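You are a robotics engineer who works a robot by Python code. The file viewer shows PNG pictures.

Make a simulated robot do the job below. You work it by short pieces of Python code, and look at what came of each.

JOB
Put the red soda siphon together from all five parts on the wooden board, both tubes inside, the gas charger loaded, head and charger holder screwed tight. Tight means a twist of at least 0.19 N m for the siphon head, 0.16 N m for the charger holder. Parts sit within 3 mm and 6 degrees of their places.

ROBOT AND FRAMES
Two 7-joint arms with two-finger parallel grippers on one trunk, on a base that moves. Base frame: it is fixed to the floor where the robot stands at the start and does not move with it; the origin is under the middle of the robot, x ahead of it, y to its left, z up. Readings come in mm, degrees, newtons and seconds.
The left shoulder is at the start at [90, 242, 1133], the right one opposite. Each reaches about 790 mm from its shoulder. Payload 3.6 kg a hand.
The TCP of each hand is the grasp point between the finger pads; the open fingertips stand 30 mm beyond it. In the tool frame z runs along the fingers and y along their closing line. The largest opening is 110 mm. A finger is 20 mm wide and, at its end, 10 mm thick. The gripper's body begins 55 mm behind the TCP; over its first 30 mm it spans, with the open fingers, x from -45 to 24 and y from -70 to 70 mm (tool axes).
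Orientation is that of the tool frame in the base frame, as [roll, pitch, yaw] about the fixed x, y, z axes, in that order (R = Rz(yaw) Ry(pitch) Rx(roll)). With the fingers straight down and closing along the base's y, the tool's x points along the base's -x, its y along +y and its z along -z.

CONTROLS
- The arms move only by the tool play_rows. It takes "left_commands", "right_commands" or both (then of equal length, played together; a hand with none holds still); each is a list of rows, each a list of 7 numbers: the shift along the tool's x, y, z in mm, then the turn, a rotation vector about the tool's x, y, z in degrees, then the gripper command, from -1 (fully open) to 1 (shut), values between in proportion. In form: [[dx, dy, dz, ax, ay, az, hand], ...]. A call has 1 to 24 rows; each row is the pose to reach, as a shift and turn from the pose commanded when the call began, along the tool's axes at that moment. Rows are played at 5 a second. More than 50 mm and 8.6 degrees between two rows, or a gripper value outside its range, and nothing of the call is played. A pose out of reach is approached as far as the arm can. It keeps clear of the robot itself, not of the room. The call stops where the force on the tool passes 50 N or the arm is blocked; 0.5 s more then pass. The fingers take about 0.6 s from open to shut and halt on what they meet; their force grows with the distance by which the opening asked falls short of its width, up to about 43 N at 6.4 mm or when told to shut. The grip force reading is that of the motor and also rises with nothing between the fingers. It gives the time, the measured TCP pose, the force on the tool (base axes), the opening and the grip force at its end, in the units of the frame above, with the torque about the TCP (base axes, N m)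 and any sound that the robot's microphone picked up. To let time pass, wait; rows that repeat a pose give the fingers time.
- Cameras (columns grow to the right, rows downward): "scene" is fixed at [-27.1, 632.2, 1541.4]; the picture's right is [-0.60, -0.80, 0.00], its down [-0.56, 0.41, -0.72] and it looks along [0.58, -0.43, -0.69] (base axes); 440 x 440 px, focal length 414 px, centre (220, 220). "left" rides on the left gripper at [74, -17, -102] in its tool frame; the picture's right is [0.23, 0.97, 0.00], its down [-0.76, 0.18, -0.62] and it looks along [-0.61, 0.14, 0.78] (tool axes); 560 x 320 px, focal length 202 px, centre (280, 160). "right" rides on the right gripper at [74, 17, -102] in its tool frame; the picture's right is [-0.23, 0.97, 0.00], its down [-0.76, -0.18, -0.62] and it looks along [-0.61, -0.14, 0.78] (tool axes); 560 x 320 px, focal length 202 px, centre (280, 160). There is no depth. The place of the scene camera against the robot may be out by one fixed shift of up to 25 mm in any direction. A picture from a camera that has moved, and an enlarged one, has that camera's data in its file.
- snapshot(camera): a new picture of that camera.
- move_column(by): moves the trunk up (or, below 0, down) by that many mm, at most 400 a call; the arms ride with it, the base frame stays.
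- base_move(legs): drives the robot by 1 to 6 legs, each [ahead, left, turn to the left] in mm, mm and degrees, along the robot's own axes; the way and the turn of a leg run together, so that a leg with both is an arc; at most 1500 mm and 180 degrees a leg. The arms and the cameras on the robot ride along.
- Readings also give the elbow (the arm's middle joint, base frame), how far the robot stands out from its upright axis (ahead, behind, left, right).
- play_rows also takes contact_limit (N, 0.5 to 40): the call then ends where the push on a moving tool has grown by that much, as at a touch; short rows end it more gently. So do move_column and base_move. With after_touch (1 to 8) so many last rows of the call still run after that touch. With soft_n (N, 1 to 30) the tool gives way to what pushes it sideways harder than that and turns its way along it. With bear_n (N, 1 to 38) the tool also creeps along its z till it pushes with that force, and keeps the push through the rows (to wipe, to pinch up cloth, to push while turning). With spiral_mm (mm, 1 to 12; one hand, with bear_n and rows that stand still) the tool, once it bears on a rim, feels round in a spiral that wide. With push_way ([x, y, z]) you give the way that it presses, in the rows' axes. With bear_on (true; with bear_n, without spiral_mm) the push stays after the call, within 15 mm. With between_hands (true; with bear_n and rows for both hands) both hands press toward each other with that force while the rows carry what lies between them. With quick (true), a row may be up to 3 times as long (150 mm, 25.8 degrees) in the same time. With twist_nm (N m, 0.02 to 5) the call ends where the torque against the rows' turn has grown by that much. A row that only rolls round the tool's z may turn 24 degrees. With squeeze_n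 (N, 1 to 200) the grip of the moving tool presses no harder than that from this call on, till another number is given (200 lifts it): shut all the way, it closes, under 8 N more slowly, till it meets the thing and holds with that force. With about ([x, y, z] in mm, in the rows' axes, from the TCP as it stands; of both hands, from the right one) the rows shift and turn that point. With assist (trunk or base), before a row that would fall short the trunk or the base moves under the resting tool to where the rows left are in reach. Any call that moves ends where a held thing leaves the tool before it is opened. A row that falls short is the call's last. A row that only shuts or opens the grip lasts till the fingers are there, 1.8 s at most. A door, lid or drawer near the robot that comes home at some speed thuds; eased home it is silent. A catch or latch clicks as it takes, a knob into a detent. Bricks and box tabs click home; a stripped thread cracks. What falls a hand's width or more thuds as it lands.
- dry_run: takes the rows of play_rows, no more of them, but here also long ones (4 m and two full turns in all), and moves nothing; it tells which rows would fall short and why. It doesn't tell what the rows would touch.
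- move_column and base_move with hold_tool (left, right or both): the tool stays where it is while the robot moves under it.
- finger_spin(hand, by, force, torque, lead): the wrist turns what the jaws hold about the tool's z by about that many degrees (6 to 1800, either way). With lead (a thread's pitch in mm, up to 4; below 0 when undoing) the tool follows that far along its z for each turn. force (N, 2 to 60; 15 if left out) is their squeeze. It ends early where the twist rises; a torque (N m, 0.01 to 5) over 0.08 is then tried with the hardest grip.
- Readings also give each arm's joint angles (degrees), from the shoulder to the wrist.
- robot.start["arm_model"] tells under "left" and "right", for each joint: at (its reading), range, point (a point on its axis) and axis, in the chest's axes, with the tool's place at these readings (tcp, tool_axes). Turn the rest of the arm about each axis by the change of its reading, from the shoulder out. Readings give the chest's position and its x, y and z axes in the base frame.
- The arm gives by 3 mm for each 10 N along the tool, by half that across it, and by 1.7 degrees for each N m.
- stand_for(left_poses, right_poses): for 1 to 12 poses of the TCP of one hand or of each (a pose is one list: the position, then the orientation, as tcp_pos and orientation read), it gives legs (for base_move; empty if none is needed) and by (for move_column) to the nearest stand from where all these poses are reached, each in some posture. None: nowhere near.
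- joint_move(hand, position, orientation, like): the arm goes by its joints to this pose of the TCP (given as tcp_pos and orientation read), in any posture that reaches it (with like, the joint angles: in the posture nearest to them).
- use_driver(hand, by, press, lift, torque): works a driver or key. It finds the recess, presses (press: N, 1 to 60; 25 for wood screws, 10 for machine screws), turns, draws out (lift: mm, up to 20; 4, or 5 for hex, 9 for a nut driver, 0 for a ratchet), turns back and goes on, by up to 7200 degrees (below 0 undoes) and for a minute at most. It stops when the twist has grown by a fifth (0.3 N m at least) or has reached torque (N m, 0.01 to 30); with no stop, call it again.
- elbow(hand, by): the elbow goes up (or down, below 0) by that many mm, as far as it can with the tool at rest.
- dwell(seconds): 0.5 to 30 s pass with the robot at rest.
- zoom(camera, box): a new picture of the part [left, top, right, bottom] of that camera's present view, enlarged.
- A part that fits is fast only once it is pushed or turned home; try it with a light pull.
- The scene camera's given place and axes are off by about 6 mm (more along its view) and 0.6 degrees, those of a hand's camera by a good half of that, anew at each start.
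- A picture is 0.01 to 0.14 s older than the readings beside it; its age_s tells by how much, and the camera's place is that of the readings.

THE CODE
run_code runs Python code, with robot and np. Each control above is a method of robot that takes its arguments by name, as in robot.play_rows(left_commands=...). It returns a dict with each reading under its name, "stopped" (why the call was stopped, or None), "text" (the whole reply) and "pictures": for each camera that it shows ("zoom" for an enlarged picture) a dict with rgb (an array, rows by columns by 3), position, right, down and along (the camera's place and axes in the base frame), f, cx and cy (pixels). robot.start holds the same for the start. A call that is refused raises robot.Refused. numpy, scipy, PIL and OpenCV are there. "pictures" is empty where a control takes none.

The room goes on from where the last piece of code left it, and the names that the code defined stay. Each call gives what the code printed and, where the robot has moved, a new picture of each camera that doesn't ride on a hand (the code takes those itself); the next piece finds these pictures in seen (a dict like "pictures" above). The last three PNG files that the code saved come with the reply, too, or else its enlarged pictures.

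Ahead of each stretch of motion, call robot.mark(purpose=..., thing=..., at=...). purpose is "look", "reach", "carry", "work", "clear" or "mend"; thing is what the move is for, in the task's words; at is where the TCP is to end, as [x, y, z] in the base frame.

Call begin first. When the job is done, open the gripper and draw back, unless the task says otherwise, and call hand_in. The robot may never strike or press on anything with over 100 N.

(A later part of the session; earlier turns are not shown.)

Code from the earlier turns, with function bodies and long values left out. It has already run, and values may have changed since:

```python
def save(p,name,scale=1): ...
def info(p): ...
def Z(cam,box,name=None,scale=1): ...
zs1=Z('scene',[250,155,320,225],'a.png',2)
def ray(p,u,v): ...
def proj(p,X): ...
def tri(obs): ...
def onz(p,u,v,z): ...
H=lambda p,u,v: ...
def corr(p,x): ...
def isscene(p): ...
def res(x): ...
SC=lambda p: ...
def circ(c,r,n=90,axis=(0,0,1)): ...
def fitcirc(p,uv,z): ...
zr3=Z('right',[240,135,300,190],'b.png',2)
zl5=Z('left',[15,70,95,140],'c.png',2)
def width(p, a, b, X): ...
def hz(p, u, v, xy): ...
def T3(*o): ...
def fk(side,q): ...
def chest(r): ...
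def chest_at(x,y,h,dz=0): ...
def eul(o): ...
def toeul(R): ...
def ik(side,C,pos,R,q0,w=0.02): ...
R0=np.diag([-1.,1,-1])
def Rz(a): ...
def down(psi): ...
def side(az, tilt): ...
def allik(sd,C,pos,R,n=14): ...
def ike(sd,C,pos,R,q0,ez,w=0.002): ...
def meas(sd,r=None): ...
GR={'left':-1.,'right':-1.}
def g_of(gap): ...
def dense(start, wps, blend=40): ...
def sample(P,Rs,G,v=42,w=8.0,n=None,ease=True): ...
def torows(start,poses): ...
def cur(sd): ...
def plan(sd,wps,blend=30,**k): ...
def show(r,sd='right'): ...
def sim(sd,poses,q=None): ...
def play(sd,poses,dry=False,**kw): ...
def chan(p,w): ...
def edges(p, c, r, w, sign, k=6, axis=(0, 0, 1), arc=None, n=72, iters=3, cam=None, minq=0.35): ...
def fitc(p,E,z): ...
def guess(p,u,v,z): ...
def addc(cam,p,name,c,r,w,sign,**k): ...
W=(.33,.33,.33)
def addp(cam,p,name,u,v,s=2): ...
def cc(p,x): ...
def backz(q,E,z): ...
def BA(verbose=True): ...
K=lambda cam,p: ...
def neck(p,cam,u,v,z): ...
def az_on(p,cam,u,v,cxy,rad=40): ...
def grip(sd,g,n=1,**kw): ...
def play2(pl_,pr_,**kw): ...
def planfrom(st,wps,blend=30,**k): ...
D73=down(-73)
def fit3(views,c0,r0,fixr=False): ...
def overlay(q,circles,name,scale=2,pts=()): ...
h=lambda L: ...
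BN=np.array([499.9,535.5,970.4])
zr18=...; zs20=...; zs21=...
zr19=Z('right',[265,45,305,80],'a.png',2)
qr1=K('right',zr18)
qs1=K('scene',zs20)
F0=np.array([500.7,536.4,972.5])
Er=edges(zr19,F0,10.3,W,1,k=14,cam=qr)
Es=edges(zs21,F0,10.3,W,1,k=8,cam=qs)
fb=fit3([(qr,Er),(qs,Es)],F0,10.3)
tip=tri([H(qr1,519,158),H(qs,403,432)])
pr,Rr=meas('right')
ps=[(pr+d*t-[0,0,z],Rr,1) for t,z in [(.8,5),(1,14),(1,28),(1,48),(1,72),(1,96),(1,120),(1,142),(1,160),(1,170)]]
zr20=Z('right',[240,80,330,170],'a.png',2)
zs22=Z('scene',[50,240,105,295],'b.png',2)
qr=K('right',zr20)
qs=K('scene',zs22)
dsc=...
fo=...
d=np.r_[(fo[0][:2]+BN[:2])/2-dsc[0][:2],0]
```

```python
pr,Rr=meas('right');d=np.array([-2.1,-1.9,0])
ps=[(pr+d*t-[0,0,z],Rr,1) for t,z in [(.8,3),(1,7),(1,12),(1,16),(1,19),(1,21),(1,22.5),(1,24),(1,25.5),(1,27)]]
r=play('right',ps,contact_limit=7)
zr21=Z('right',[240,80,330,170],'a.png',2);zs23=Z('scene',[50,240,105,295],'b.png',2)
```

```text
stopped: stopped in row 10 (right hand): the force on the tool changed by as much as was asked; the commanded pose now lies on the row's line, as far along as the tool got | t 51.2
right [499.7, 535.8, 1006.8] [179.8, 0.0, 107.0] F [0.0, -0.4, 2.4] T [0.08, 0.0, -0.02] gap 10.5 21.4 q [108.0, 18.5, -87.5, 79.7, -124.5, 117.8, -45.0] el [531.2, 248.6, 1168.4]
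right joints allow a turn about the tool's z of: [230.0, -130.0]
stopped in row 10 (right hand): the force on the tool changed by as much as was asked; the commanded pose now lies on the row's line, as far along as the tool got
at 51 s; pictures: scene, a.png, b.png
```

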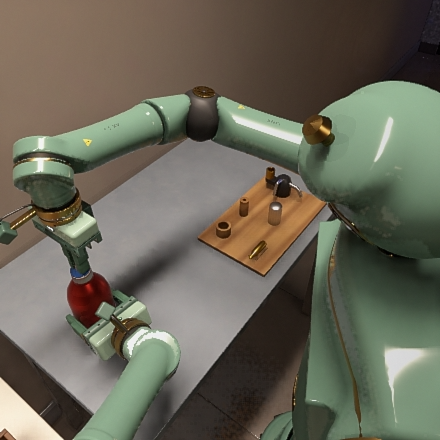

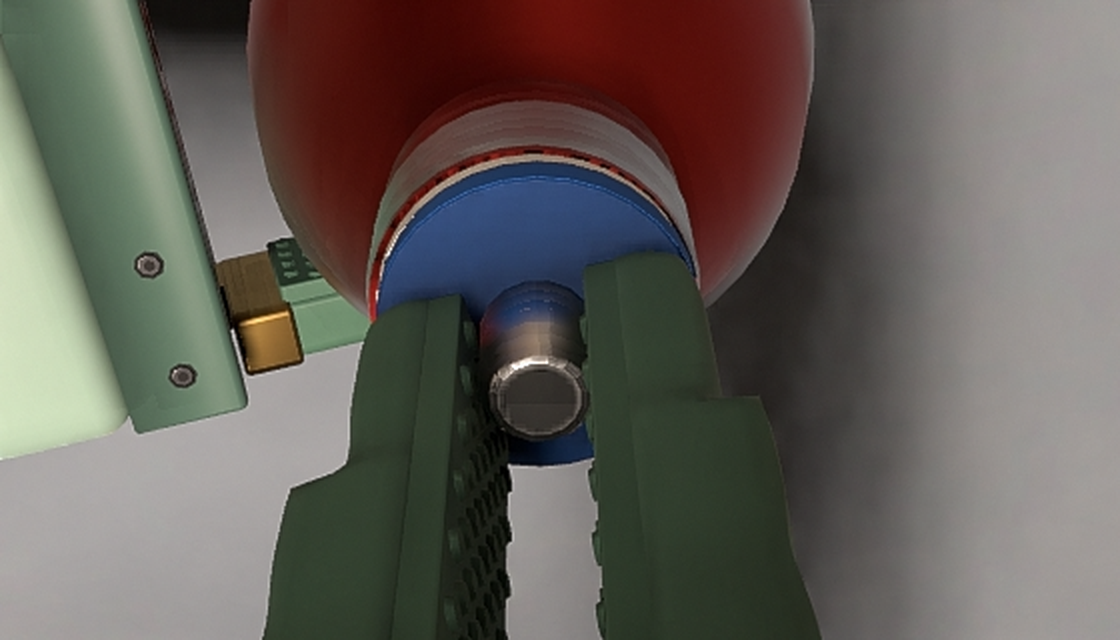

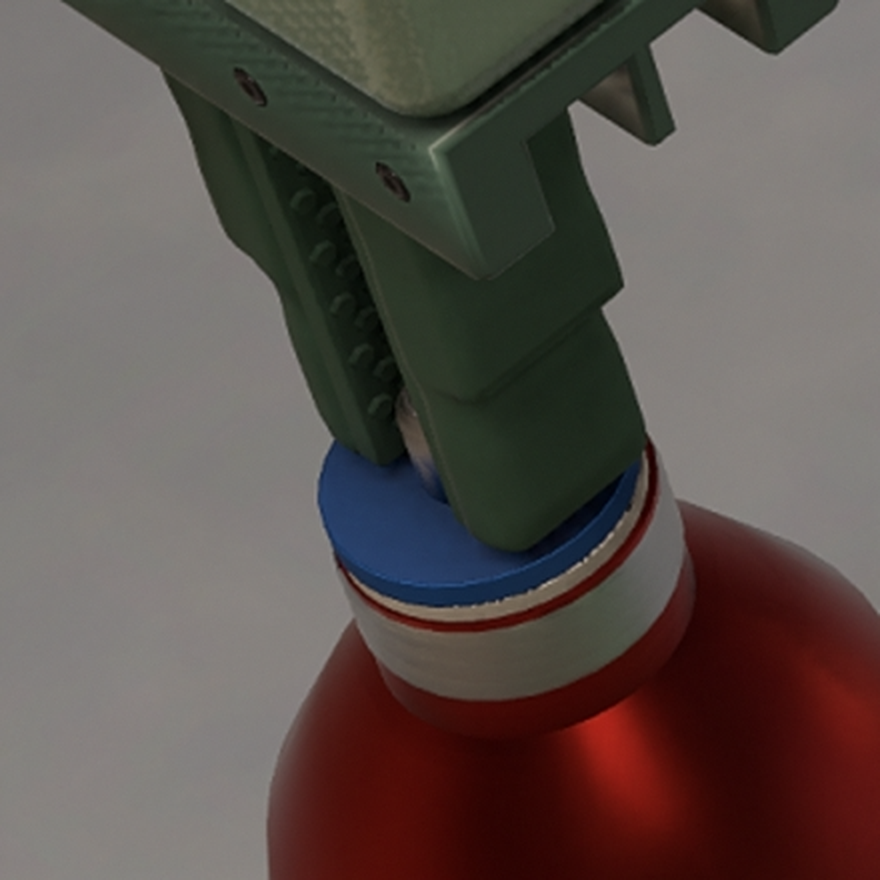

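```python
robot.mark(purpose='clear',thing='long riser tube',at=meas('right')[0].tolist())
r=grip('right',g_of(30))
Ss,Rs,Ls=K('scene',zs1),K('right',zr3),K('left',zl5)
print('head top',T3((Ss,428,273),(Rs,480,410),(Ls,312,392)))
print('socket top',T3((Ss,262,180),(Rs,577,552),(Ls,428,548)))
print('spout root',T3((Ss,500,376),(Rs,438,303),(Ls,318,288)))
print('spout knee',T3((Ss,597,418),(Rs,372,215),(Ls,250,188)))
print('spout tip',T3((Ss,650,524),(Rs,351,100),(Ls,280,108)))
print('lever root',T3((Ss,402,305),(Rs,526,389),(Ls,366,393)))
print('lever knee',T3((Ss,340,360),(Rs,618,352),(Ls,455,393)))
print('lever tip',T3((Ss,298,507),(Rs,670,230),(Ls,608,338)))
print('arm corner top',T3((Ss,304,340),(Ls,499,432)),'bottom',T3((Ss,302,388),(Ls,540,411)))
hb=fit3([(Rs,h([(415,198),(450,176),(495,169),(550,184),(585,213)])),(Ss,h([(322,514),(360,532),(415,541),(470,528),(503,498)])),(Ls,h([(440,226),(500,237),(560,276),(595,320),(606,365)]))],[586,-56,792],23);print('base',hb)
hc=hb[0][:2]
cs=[(np.r_[hc,792],23.4),(np.r_[hc,822],23.4),(np.r_[hc,832],22),(np.r_[hc,849],12)]
overlay(Ss,cs,'a.png');overlay(Ls,cs,'b.png');overlay(Rs,cs,'c.png')
```

```text
stopped: None | t 52.4
right [500.5, 535.5, 1007.3] [179.8, 0.0, 107.0] F [-0.7, 0.0, 0.3] T [-0.02, -0.02, 0.0] gap 29.6 0.0 q [108.0, 18.6, -87.5, 79.9, -124.5, 117.8, -44.8] el [531.2, 248.6, 1168.4]
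right joints allow a turn about the tool's z of: [230.0, -130.0]
head top (array([585.6, -56.2, 849.1]), [0.6, 0.2, 0.5])
socket top (array([628.5, -46.2, 852.2]), [0.6, 0.1, 0.7])
spout root (array([567. , -61.7, 831. ]), [0.9, 1.9, 1.2])
spout knee (array([543.9, -69.1, 828.6]), [0.9, 1.1, 2.1])
spout tip (array([527.9, -70.8, 809.9]), [0.7, 0.3, 0.5])
lever root (array([583.9, -46. , 846.7]), [0.5, 0.3, 0.2])
lever knee (array([579.7, -24.6, 845.2]), [0.7, 0.3, 0.5])
lever tip (array([575.8, -12.6, 812.5]), [0.4, 0.4, 0.7])
arm corner top (array([604.2, -39.1, 826.8]), [0.2, 0.2]) bottom (array([608. , -44.2, 808.7]), [0.0, 0.0])
base (array([587. , -56.8, 792.4,  23.6]), 0.54)
at 52 s; pictures: scene, a.png, b.png, c.png
```

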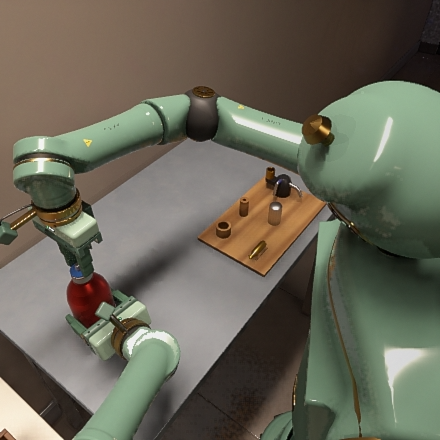

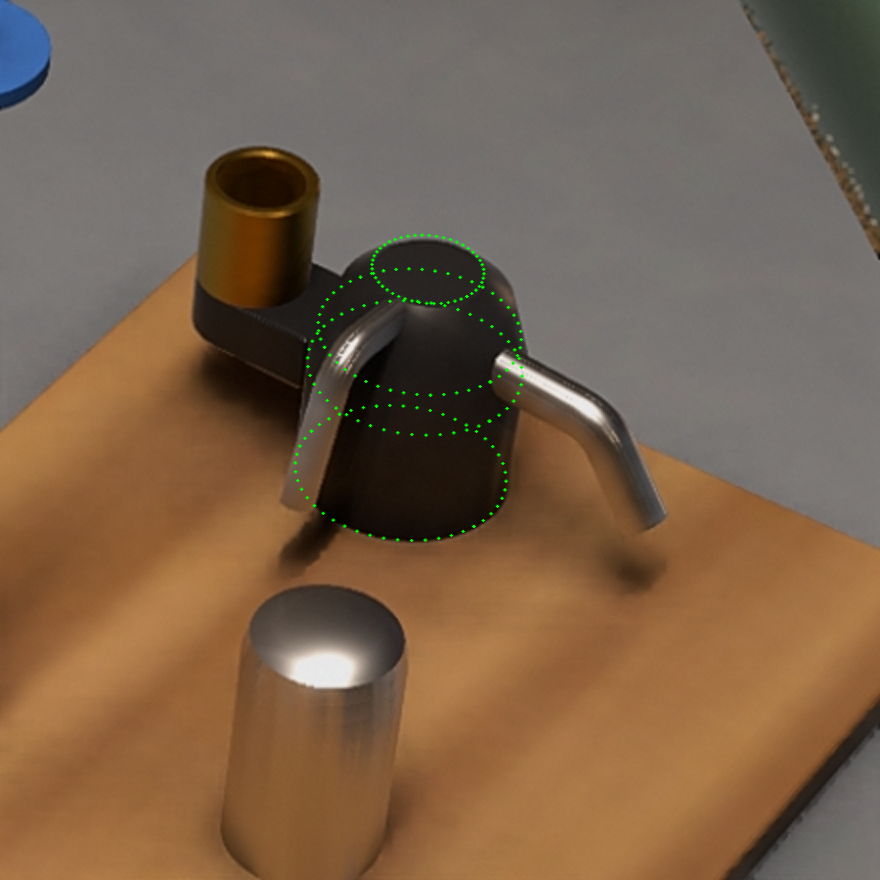

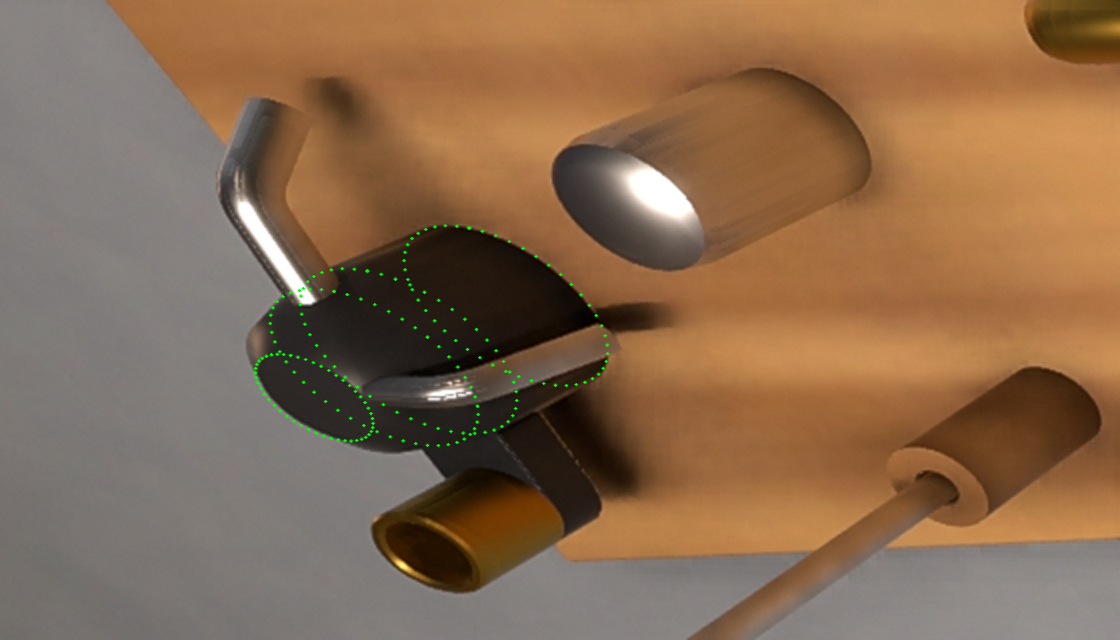

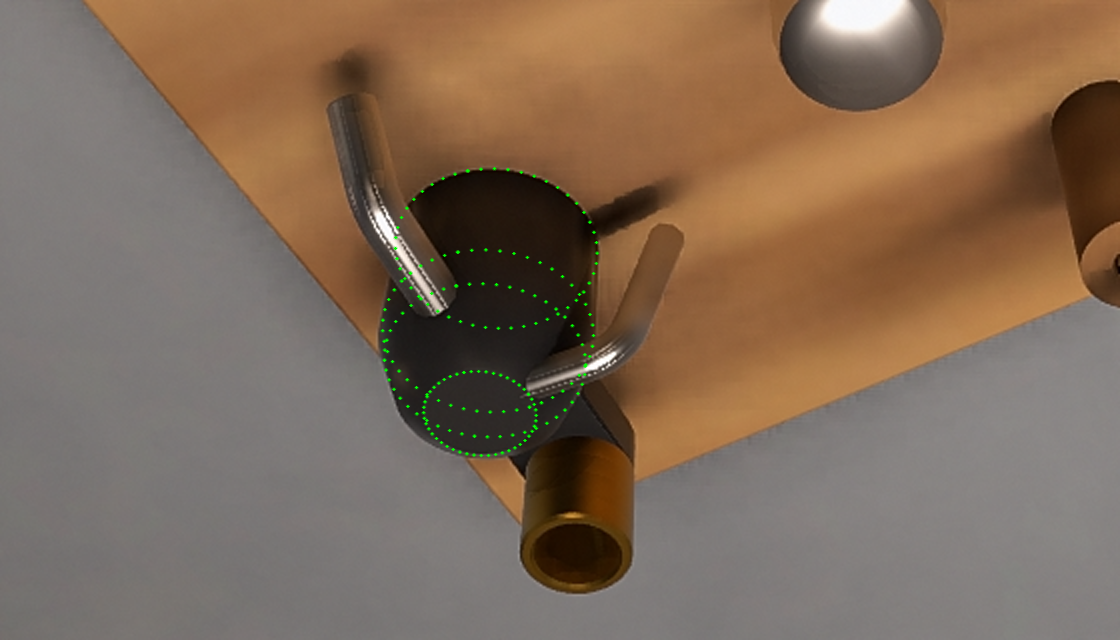

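```python
HC=np.array([586.2,-56.4]);PSH=-132.4;DH=down(PSH)
DEL=2.5
th=np.r_[HC,0]-DEL*DH[:,0]
pr,Rr=meas('right')
ps=plan('right',[(pr+[0,0,35],D73,g_of(34)),([560,200,1010],down(-105),g_of(60)),(th+[-3,15,935],DH,g_of(62)),(th+[0,0,900],DH,g_of(62))],blend=18)
print(len(ps));play('right',ps,dry=True);q=sim('right',ps)
st=(th+[0,0,838],DH,1)
ps2=planfrom(st,[(th+[0,0,905],DH),([560,230,1020],down(-50)),([500,536,1070],down(42))],blend=20,w=8.4)
print(len(ps2));q=sim('right',[st]+ps2,q)
```

```text
18
18 rows: every row is in reach
0 [ 501.  535. 1029.] [ 110.   18.  -87.   78. -123.  120.  -47.] 0.0 [ 527.  249. 1180.]
3 [ 520.  423. 1031.] [ 110.   39.  -85.  102. -124.  123.  -35.] 0.0 [ 560.  141. 1172.]
6 [ 541.  306. 1020.] [ 109.   61.  -83.  118. -124.  124.  -30.] 0.0 [ 552.   22. 1157.]
9 [ 561.  189. 1006.] [ 109.   84.  -84.  126. -125.  125.  -35.] 0.0 [ 496.  -88. 1142.]
12 [571.  75. 971.] [ 106.  105.  -88.  127. -127.  119.  -39.] 0.0 [ 410. -163. 1127.]
15 [581. -38. 934.] [ 105.  120.  -93.  118. -128.  111.  -46.] 0.0 [ 337. -194. 1120.]
17 [585. -58. 900.] [ 107.  121. -100.  115. -128.  104.  -46.] 0.0 [ 331. -195. 1112.]
24
0 [585. -58. 838.] [ 112.  120. -114.  112. -128.   93.  -41.] 0.0 [ 337. -192. 1096.]
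3 [582. -27. 918.] [ 106.  118.  -97.  119. -127.  107.  -50.] 0.0 [ 344. -192. 1118.]
6 [574.  60. 952.] [ 105.  107.  -90.  126. -127.  114.  -61.] 0.0 [ 399. -169. 1127.]
9 [567. 147. 987.] [ 106.   92.  -85.  127. -126.  121.  -73.] 0.0 [ 466. -121. 1135.]
12 [ 559.  233. 1020.] [ 110.   75.  -84.  122. -125.  126.  -87.] 0.0 [ 523.  -48. 1151.]
15 [ 543.  316. 1034.] [ 112.   59.  -85.  115. -122.  124. -101.] 0.0 [ 553.   32. 1168.]
18 [ 527.  398. 1048.] [ 115.   43.  -88.  104. -120.  122. -121.] 0.0 [ 560.  115. 1188.]
21 [ 511.  481. 1061.] [ 117.   28.  -90.   89. -117.  120. -144.] 0.0 [ 542.  196. 1209.]
24 [ 500.  536. 1070.] [ 119.   17.  -93.   75. -115.  119. -163.] 0.0 [ 516.  250. 1220.]
at 52 s; pictures: scene
```

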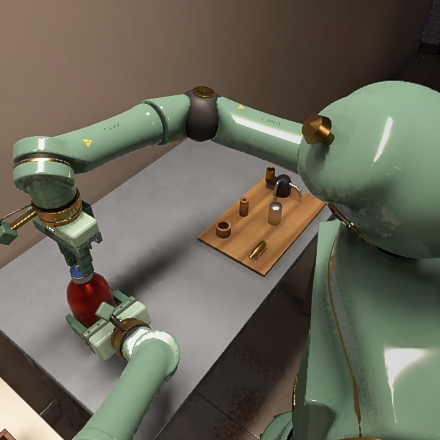

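```python
robot.mark(purpose='reach',thing='siphon head',at=(th+[0,0,900]).tolist())
r=play('right',ps)
zr22=Z('right',[210,60,370,190],'a.png',2);zs24=Z('scene',[245,145,315,215],'b.png',2);zs25=Z('scene',[55,245,105,295],'c.png',2)
```

```text
stopped: None | t 56.4
right [586.5, -60.3, 901.8] [-180.0, 0.0, 48.0] F [0.2, -0.2, -0.3] T [0.0, -0.01, -0.03] gap 61.5 0.0 q [106.8, 120.8, -100.1, 114.0, -127.5, 104.2, -47.0] el [332.8, -194.8, 1111.8]
right joints allow a turn about the tool's z of: [240.0, -130.0]
at 56 s; pictures: scene, a.png, b.png, c.png
```

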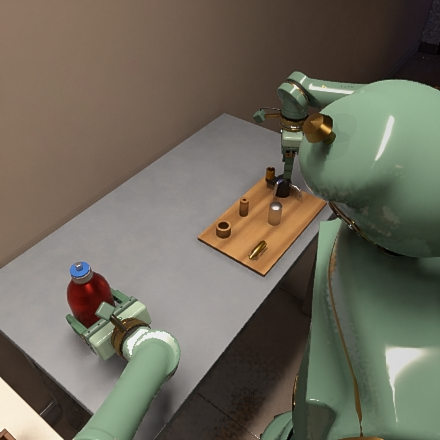

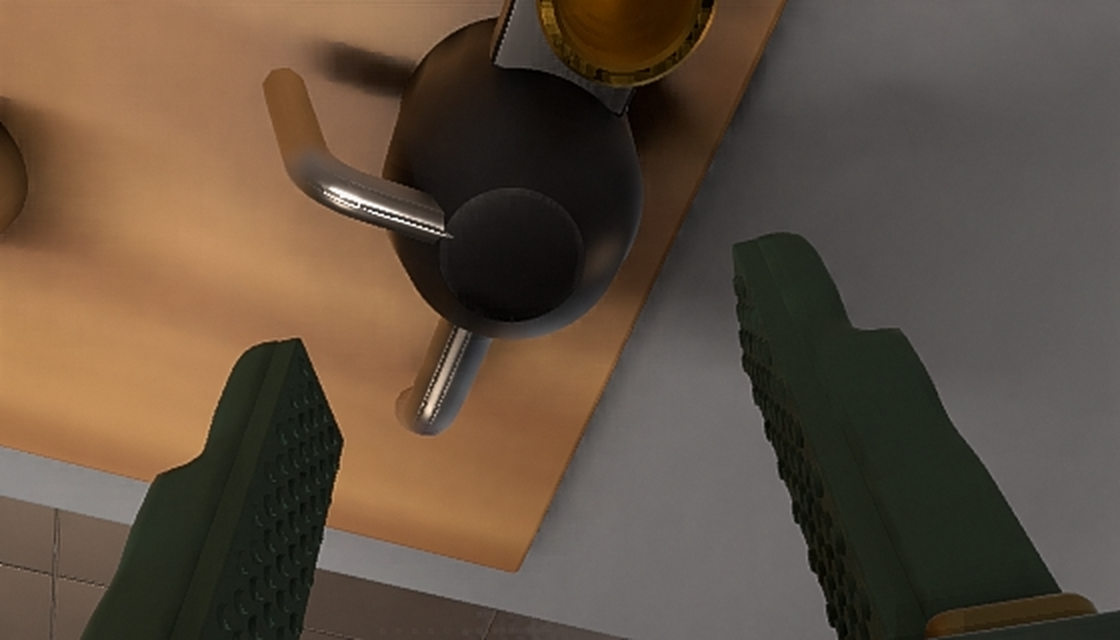

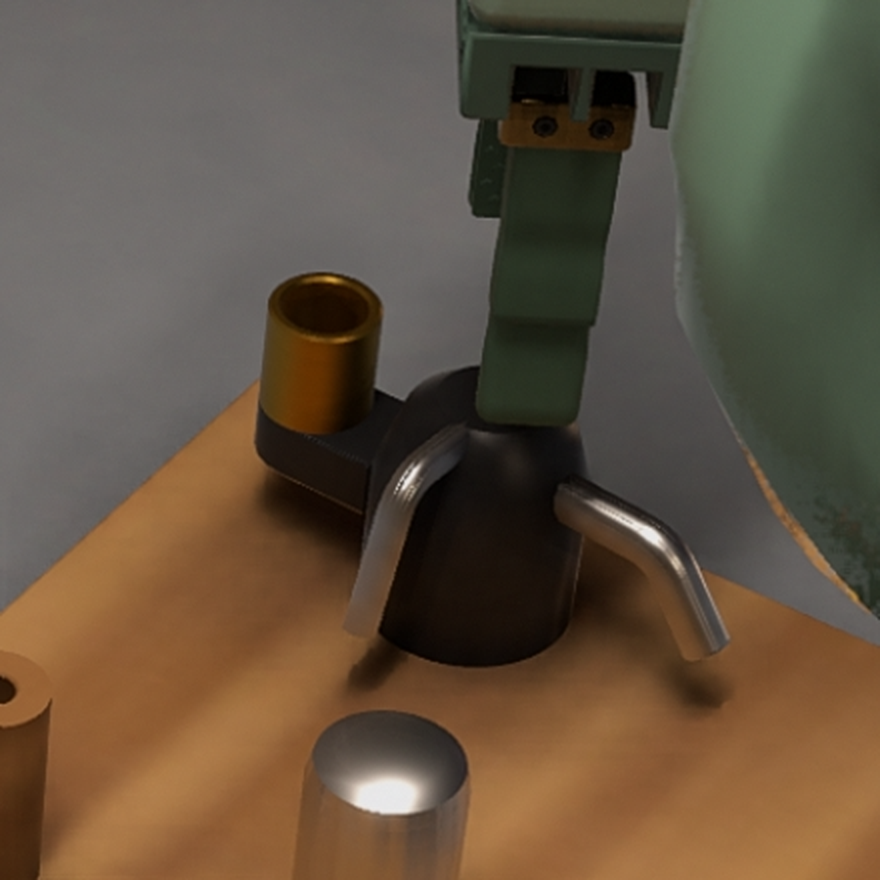

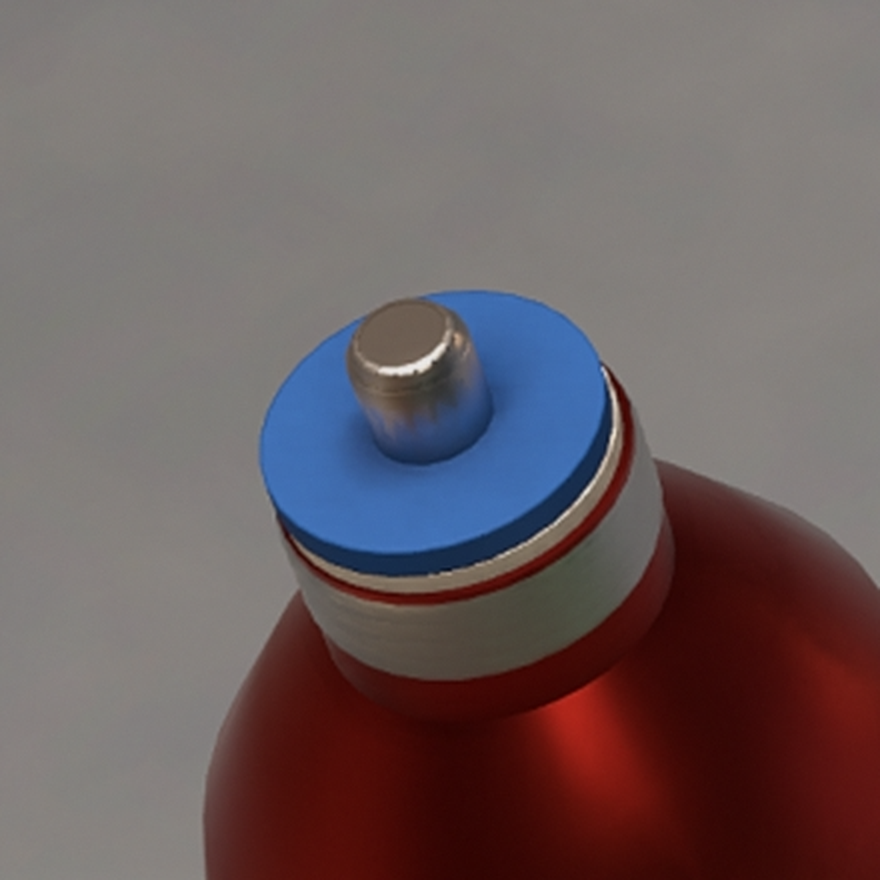

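```python
zr23=Z('right',[240,35,350,135],'a.png',2)
qr=K('right',zr22);qs=K('scene',zs24)
tp=fit3([(qr,h([(440,258),(460,210),(512,188),(562,207),(582,255),(562,302),(510,322),(462,303)])),(Ss,h([(372,273),(428,240),(485,273),(428,306)]))],[586,-56,849],12);print('top',tp)
q23=K('right',zr23);S0=np.array([628.5,-46.2,852.2])
E=edges(zr23,S0,12.4,(1,0,-1),-1,k=10,cam=q23);print('sock',len(E),fitc(q23,E,852))
print('lever tip',tri([H(qr,283,76),H(qs,361,630)]),'knee',tri([H(qr,312,180),H(qs,402,482)]))
print('lever width',width(qr,(385,178),(372,224),[582,-35,846]),'spout',width(qr,(426,365),(470,385),[555,-65,830]))
print('arm corners',onz(qr,494/2,66/2,826.8),onz(qr,622/2,116/2,826.8))
print(meas('right')[0])
overlay(q23,[(tp[0][:3],tp[0][3]),(np.r_[tp[0][:2],792],23.5),(np.r_[tp[0][:2],827],23.5),(S0,12.4)],'b.png')
```

```text
top (array([587.6, -57.9, 847.1,  11.9]), 0.34)
sock 54 [630.3 -48.   12.1]
lever tip (array([578.2, -14. , 810.3]), [1.1, 1.1]) knee (array([579.9, -24.7, 845.1]), [0.1, 0.1])
lever width 7.487974855181466 spout 9.55198109710305
arm corners [606.2 -41.6 826.8] [611.9 -64.2 826.8]
[586.5 -60.3 901.8]
at 56 s; pictures: a.png, b.png
```

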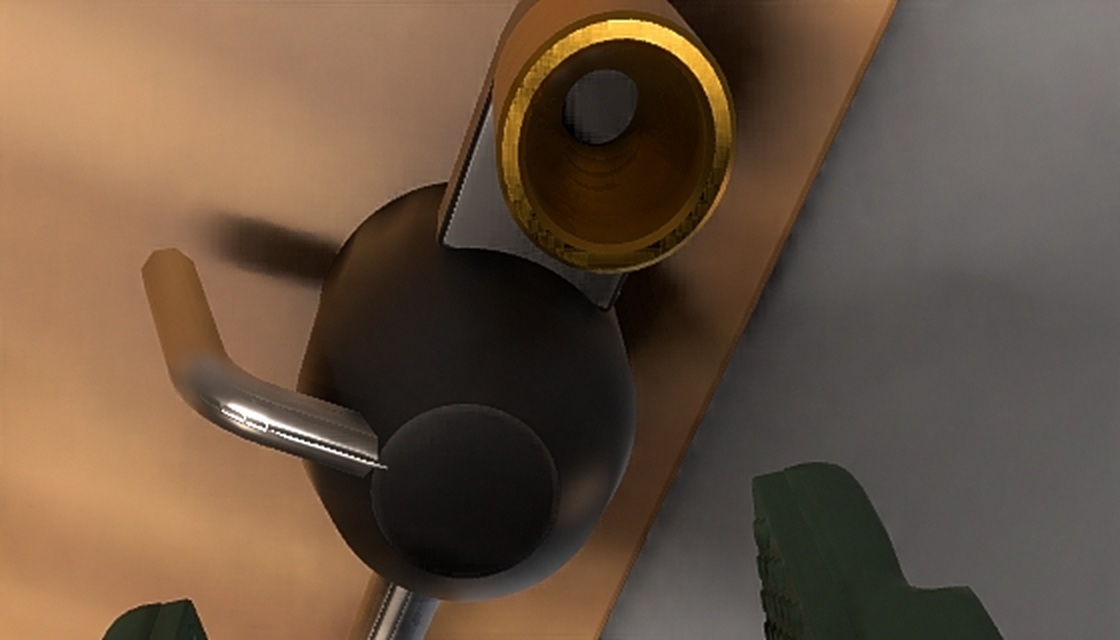

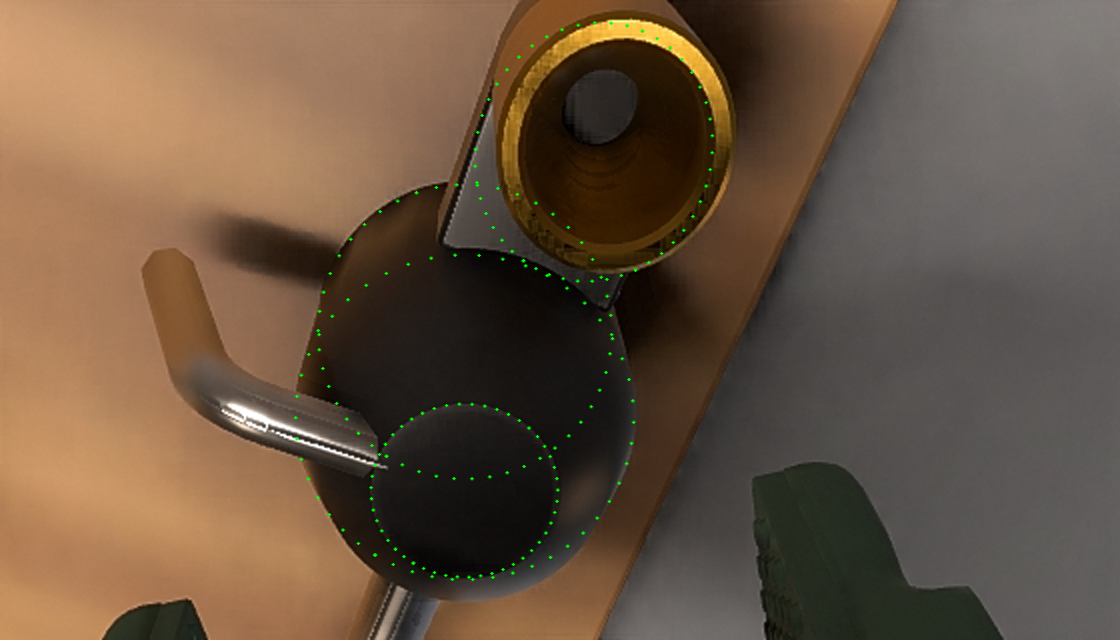

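```python
HC=np.array([587.7,-57.9]);PSH=-132.7;DH=down(PSH)
th=np.r_[HC,837]-DEL*DH[:,0];print(th)
robot.mark(purpose='reach',thing='siphon head',at=th.tolist())
pr,Rr=meas('right')
ps=[(np.r_[pr[:2]+(th[:2]-pr[:2])*t,z],DH,g_of(60)) for t,z in [(.7,894),(1,880),(1,864),(1,850),(1,841),(1,837)]]
r=play('right',ps)
zr24=Z('right',[190,80,370,215],'a.png',2);zs26=Z('scene',[245,145,315,215],'b.png',2)
```

```text
[586.  -59.7 837. ]
stopped: None | t 57.8
right [585.7, -58.6, 837.4] [-179.9, 0.4, 47.2] F [0.4, 0.4, -0.7] T [0.01, -0.03, 0.01] gap 59.6 0.0 q [110.7, 119.4, -114.0, 111.3, -127.8, 92.4, -40.6] el [338.3, -193.6, 1100.0]
right joints allow a turn about the tool's z of: [240.0, -140.0]
at 58 s; pictures: scene, a.png, b.png
```

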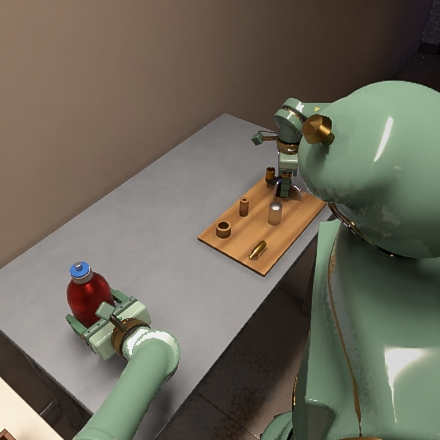

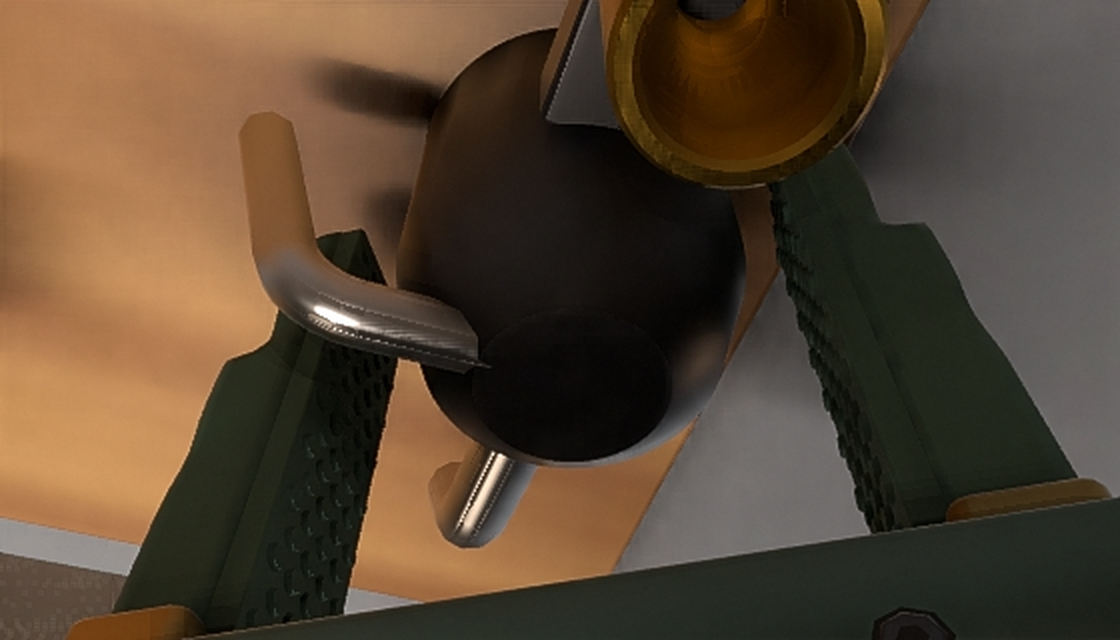

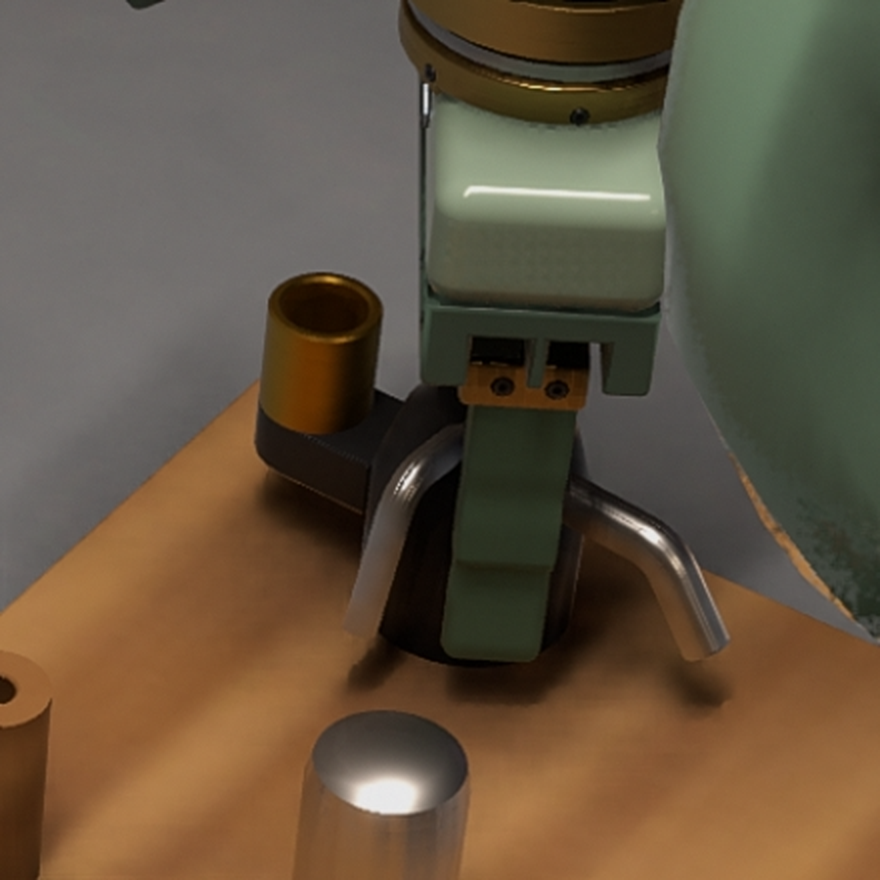

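```python
r=grip('right',1,squeeze_n=40)
zr25=Z('right',[190,50,370,215],'a.png',2);PGH=meas('right')
if 43<r['right_finger_gap']<48:
    pr,Rr=meas('right');PS0=42;D0=down(PS0)
    tb=np.r_[BN[:2],1056]-DEL*D0[:,0]
    robot.mark(purpose='carry',thing='siphon head',at=tb.tolist())
    ps=planfrom((pr,Rr,1),[(pr+[0,0,55],down(-128)),([560,230,1030],down(-45)),(tb+[3,-25,10],down(36)),(tb,D0)],blend=14,n=24,ease=False)
    rows=np.array(torows(cur('right'),ps));print(np.abs(np.diff(np.r_[[np.zeros(7)],rows],axis=0)).max(0))
    d=play('right',ps,dry=True);print([p.round(0).tolist() for p,_,_ in ps])
```

```text
stopped: None | t 58.7
right [585.8, -59.0, 837.6] [-180.0, 0.3, 47.2] F [-0.8, 0.0, 1.1] T [0.03, -0.02, -0.03] gap 47.3 42.5 q [110.6, 119.4, -114.0, 111.2, -127.6, 92.1, -40.7] el [338.3, -193.6, 1100.0]
right joints allow a turn about the tool's z of: [240.0, -140.0]
[19.4 23.4 39.3  0.   0.2  7.5  1. ]
24 rows: every row is in reach
[[586.0, -59.0, 877.0], [584.0, -41.0, 901.0], [582.0, -15.0, 914.0], [580.0, 11.0, 926.0], [577.0, 37.0, 938.0], [575.0, 64.0, 951.0], [573.0, 90.0, 963.0], [570.0, 116.0, 976.0], [568.0, 142.0, 988.0], [566.0, 168.0, 1000.0], [563.0, 194.0, 1013.0], [561.0, 220.0, 1025.0], [557.0, 246.0, 1032.0], [552.0, 272.0, 1035.0], [547.0, 298.0, 1039.0], [542.0, 324.0, 1042.0], [536.0, 350.0, 1045.0], [531.0, 377.0, 1049.0], [526.0, 403.0, 1052.0], [521.0, 429.0, 1055.0], [516.0, 455.0, 1059.0], [511.0, 481.0, 1062.0], [506.0, 507.0, 1065.0], [502.0, 537.0, 1056.0]]
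at 59 s; pictures: scene, a.png
```

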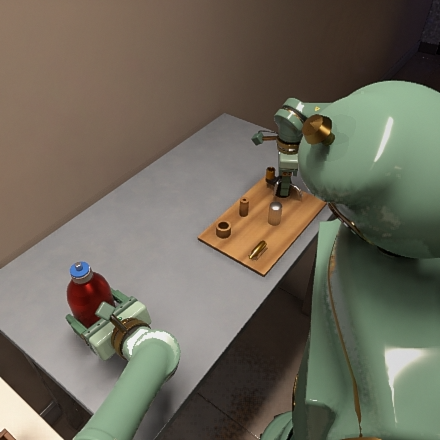

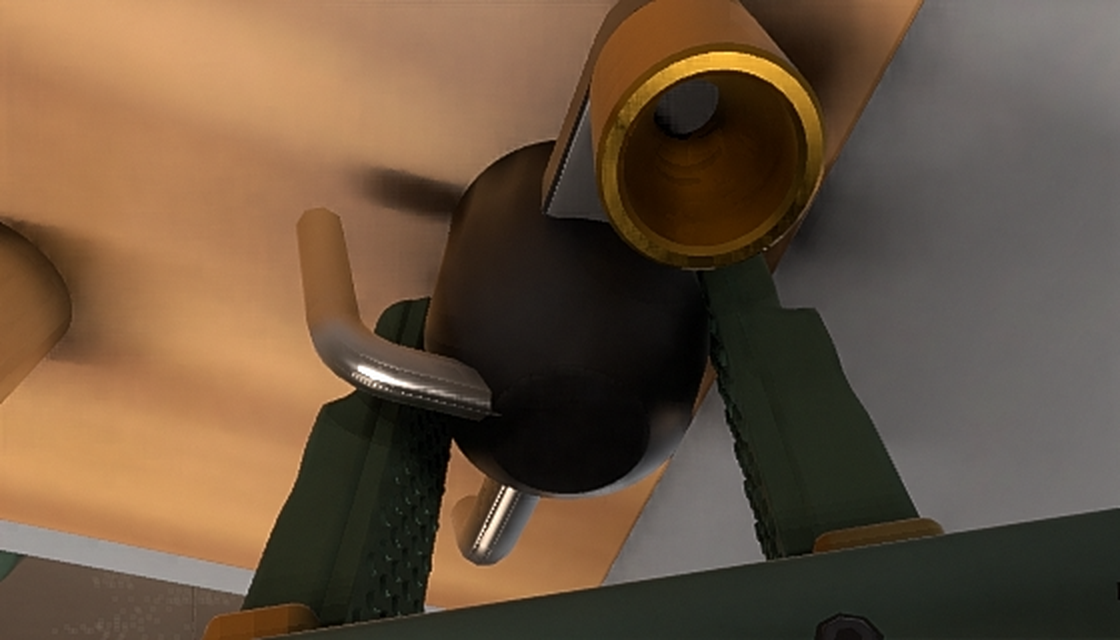

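```python
def combo(st,wp,psi0,psi1,n,g=None,blend=20,vel=None):
    # positions along a rounded path and yaw eased together over n rows
    P,_,_=dense((st,R0,0),[(np.array(w,float),R0,0) for w in wp],blend)
    s=np.r_[0,np.cumsum(np.linalg.norm(np.diff(P,axis=0),axis=1)+1e-9)]
    v=np.ones(n);v[:2]=(.3,.7);v[-2:]=(.65,.25);t=np.cumsum(v)/v.sum()
    g0=GR['right'];g=g0 if g is None else g
    return [(np.array([np.interp(x*s[-1],s,P[:,j]) for j in range(3)]),down(psi0+(psi1-psi0)*x),g0+(g-g0)*min(1,x*1.5)) for x in t]
def yaw(R): return np.degrees(np.arctan2(-R[1,0],-R[0,0]))
ps=combo(pr,[pr+[0,0,62],[560,230,1030],tb+[3,-25,10],tb],yaw(Rr),PS0,24)
print([p.round(0).tolist() for p,_,_ in ps[:5]])
d=play('right',ps,dry=True)
if 'every row' in d['text']:
    r=play('right',ps)
    zr26=Z('right',[190,40,370,215],'a.png',2);zs27=Z('scene',[25,205,125,305],'b.png',2)
```

```text
[[586.0, -59.0, 847.0], [586.0, -59.0, 869.0], [585.0, -52.0, 899.0], [583.0, -25.0, 915.0], [580.0, 3.0, 928.0]]
24 rows: every row is in reach
stopped: None | t 64.0
right [501.4, 537.1, 1057.5] [-179.9, 0.3, -138.2] F [-0.7, -0.1, -1.3] T [-0.02, -0.04, 0.01] gap 47.3 42.8 q [115.7, 17.3, -90.6, 76.2, -118.4, 119.2, -162.5] el [518.7, 253.2, 1206.8]
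right joints allow a turn about the tool's z of: [350.0, -10.0]
at 64 s; pictures: scene, a.png, b.png
```

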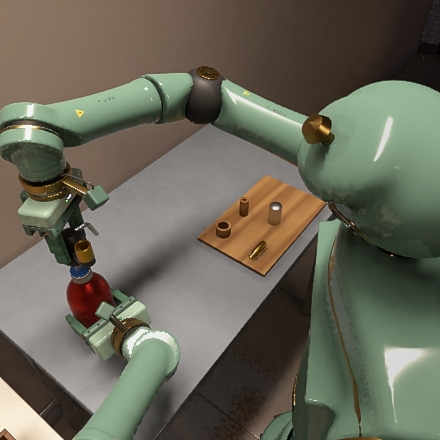

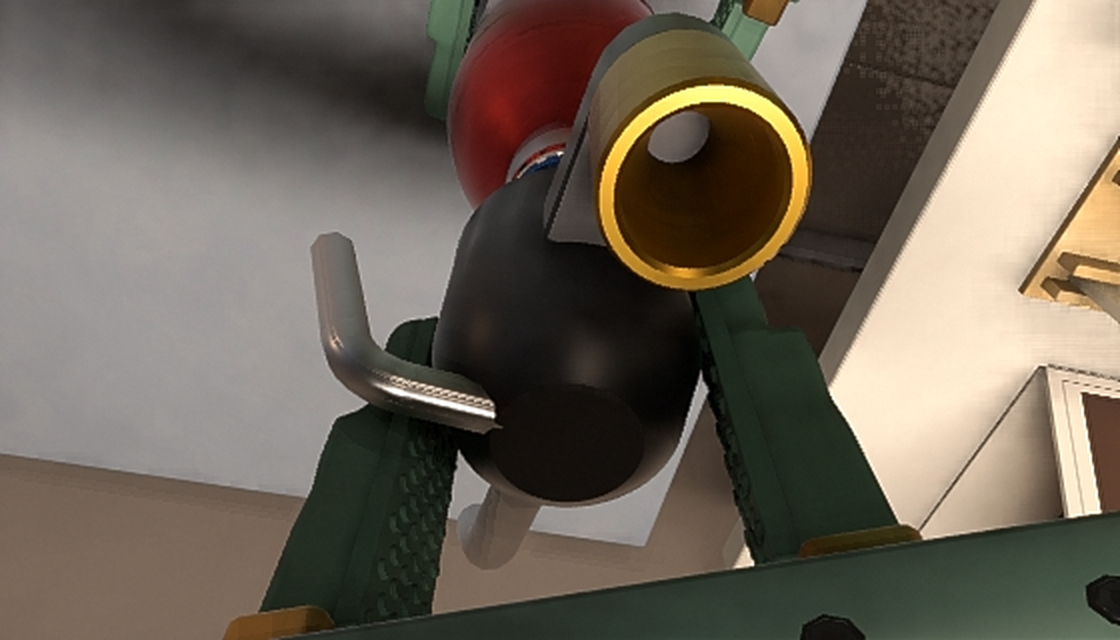

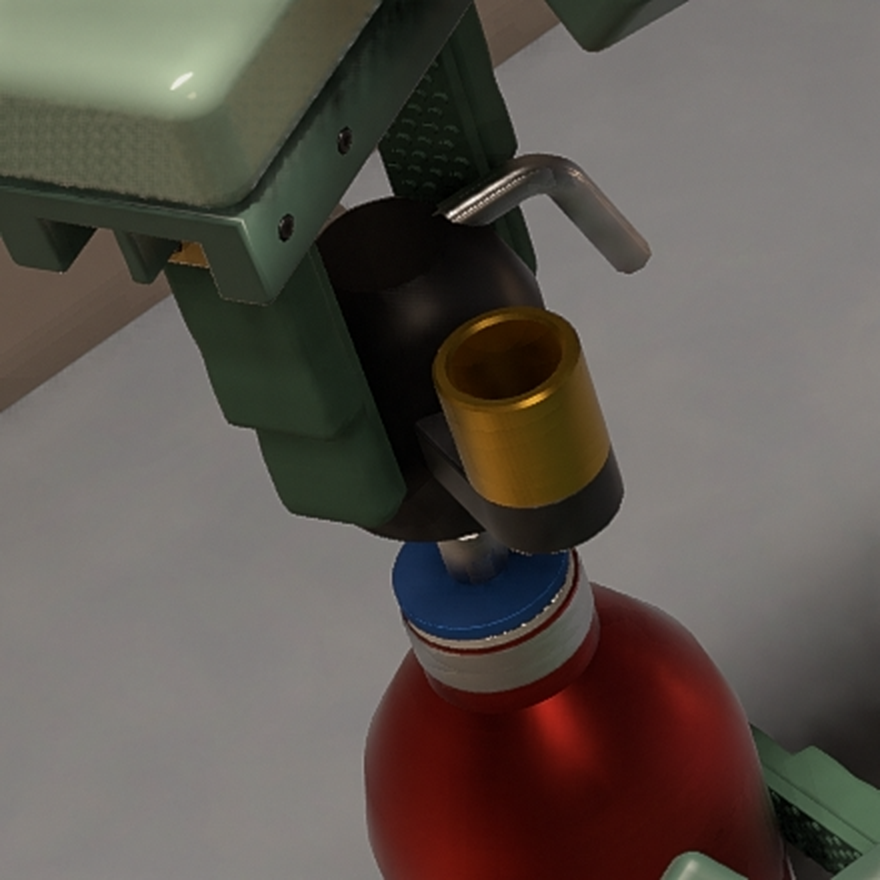

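```python
q25=K('right',zr25);q26=K('right',zr26);qs=K('scene',zs27)
pr,Rr=meas('right')
def tool(X,pose=None):
    p,R=pose or meas('right');return R.T@(np.array(X)-p)
s25=fit3([(q25,h([(618,165),(640,105),(705,70),(770,95),(805,160),(785,222),(705,255),(640,228)]))],[630,-48,852],9.7,True)
s26=fit3([(q26,h([(615,190),(638,132),(703,102),(762,122),(792,182),(770,240),(700,268),(638,245)]))],pr+[-45,-5,15],9.7,True)
print('socket in tool, on board',tool(s25[0][:3],PGH),'now',tool(s26[0][:3]),s26)
for nm,q,uv,pose in [('board',q25,(318,213),PGH),('now',q26,(332,238),(pr,Rr))]:
    print('lever tip',nm,tool(onz(q,uv[0]/2,uv[1]/2,pose[0][2]-26),pose))
so=fit3([(q26,h([(615,190),(638,132),(703,102),(762,122),(792,182),(770,240),(700,268),(638,245)])),(qs,h([(447,370),(470,335),(520,320),(555,330),(560,350),(535,385),(490,397),(458,390)]))],s26[0][:3],9.7);print('socket 2 views',so)
tp=fit3([(q26,h([(490,450),(510,408),(565,386),(622,402),(644,440),(622,482),(565,500),(512,487)])),(qs,h([(322,255),(345,230),(395,215),(440,228),(430,265),(385,290),(340,288)]))],pr+[-2,-2,11],11.9);print('top',tp,tool(tp[0][:3]))
hb=fit3([(q26,h([(472,213),(500,188),(530,175),(555,168)])),(qs,h([(360,528),(385,538),(420,542),(460,538)]))],pr+[-2,-2,-46],23.5,True);print('bottom',hb,tool(hb[0][:3]))
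hx=pr+Rr@[2.3,0,0]
cs=[(np.r_[hx[:2],pr[2]-46],23.5),(np.r_[hx[:2],pr[2]+10.5],11.9),(BN,17.6),(BN+[0,0,5],16.8)]
overlay(qs,cs,'a.png');overlay(q26,cs,'b.png');print(hx)
```

```text
socket in tool, on board [ 40.3  23.2 -18.1] now [ 39.6  24.4 -15.4] (array([ 455.6,  528.8, 1072.6,    9.7]), 0.37)
lever tip board [ 30.2 -36.8  25.8]
lever tip now [ 29.9 -35.7  25.9]
socket 2 views (array([ 455.5,  528.9, 1070.7,    9.7]), 0.94)
top (array([ 498.7,  535. , 1066.4,   11. ]), 1.93) [ 3.3  0.3 -8.9]
bottom (array([ 500.3,  535.1, 1010.5,   23.5]), 0.45) [ 2.4 -0.7 47. ]
[ 499.7  535.6 1057.5]
at 64 s; pictures: a.png, b.png
```

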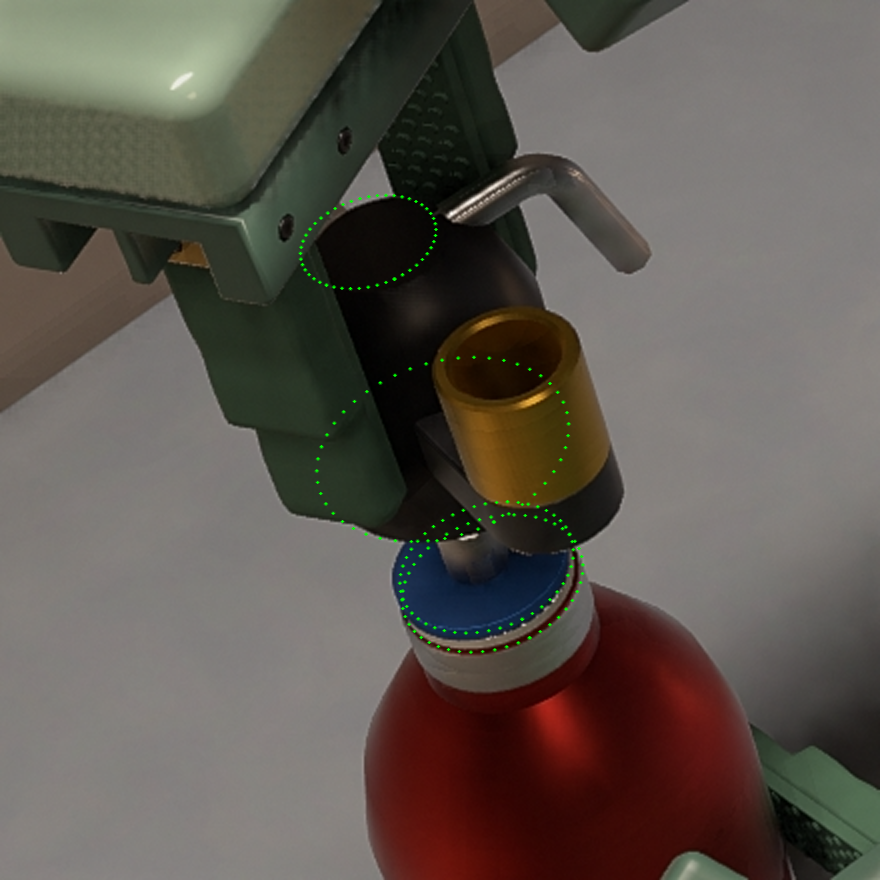

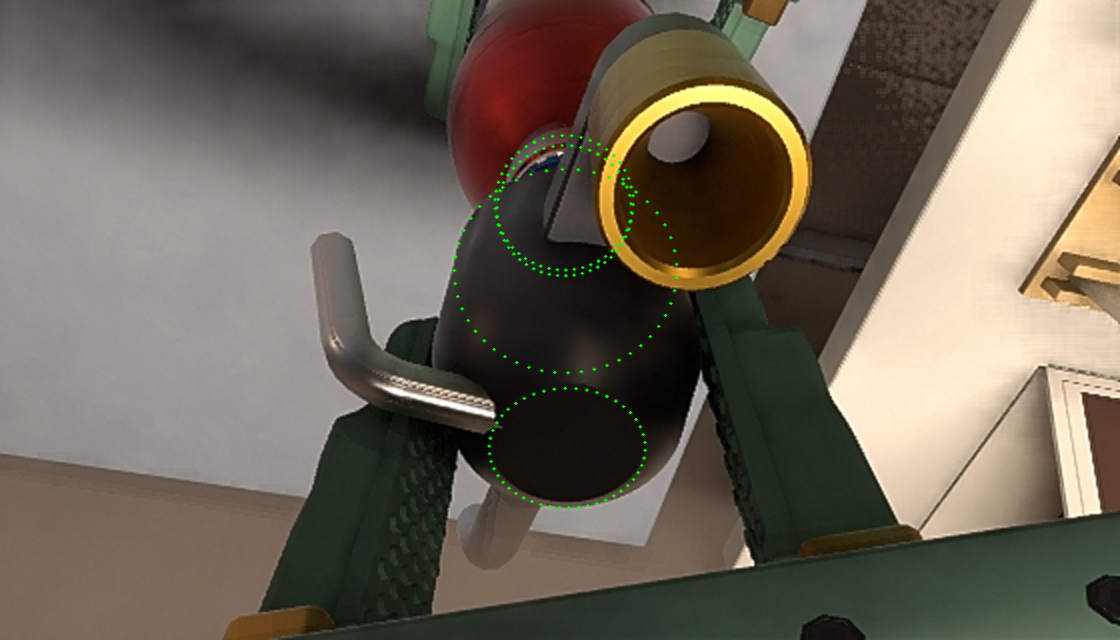

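```python
zr27=Z('right',[250,65,305,105]);q27=K('right',zr27)
zs28=Z('scene',[58,245,108,295]);qs28=K('scene',zs28)
save(zr27,'c.png',2)
overlay(q27,cs,'a.png');overlay(qs28,cs,'b.png')
print(info(zr25),info(zr26))
```

```text
{'position': [648.6, -15.8, 938.0], 'right': [0.56, -0.8285, -0.0019], 'down': [-0.6445, -0.437, 0.6274], 'along': [-0.5207, -0.3502, -0.7786], 'f': 392.3, 'cx': 280.0, 'cy': 213.3, 'age_s': 0.035, 'rgb': (320, 560, 3)} {'position': [434.7, 500.7, 1157.5], 'right': [-0.4787, 0.8779, 0.0004], 'down': [0.684, 0.3726, 0.6272], 'along': [0.5505, 0.3005, -0.7788], 'f': 369.9, 'cx': 280.0, 'cy': 219.4, 'age_s': 0.039, 'rgb': (320, 560, 3)}
at 64 s; pictures: c.png, a.png, b.png
```

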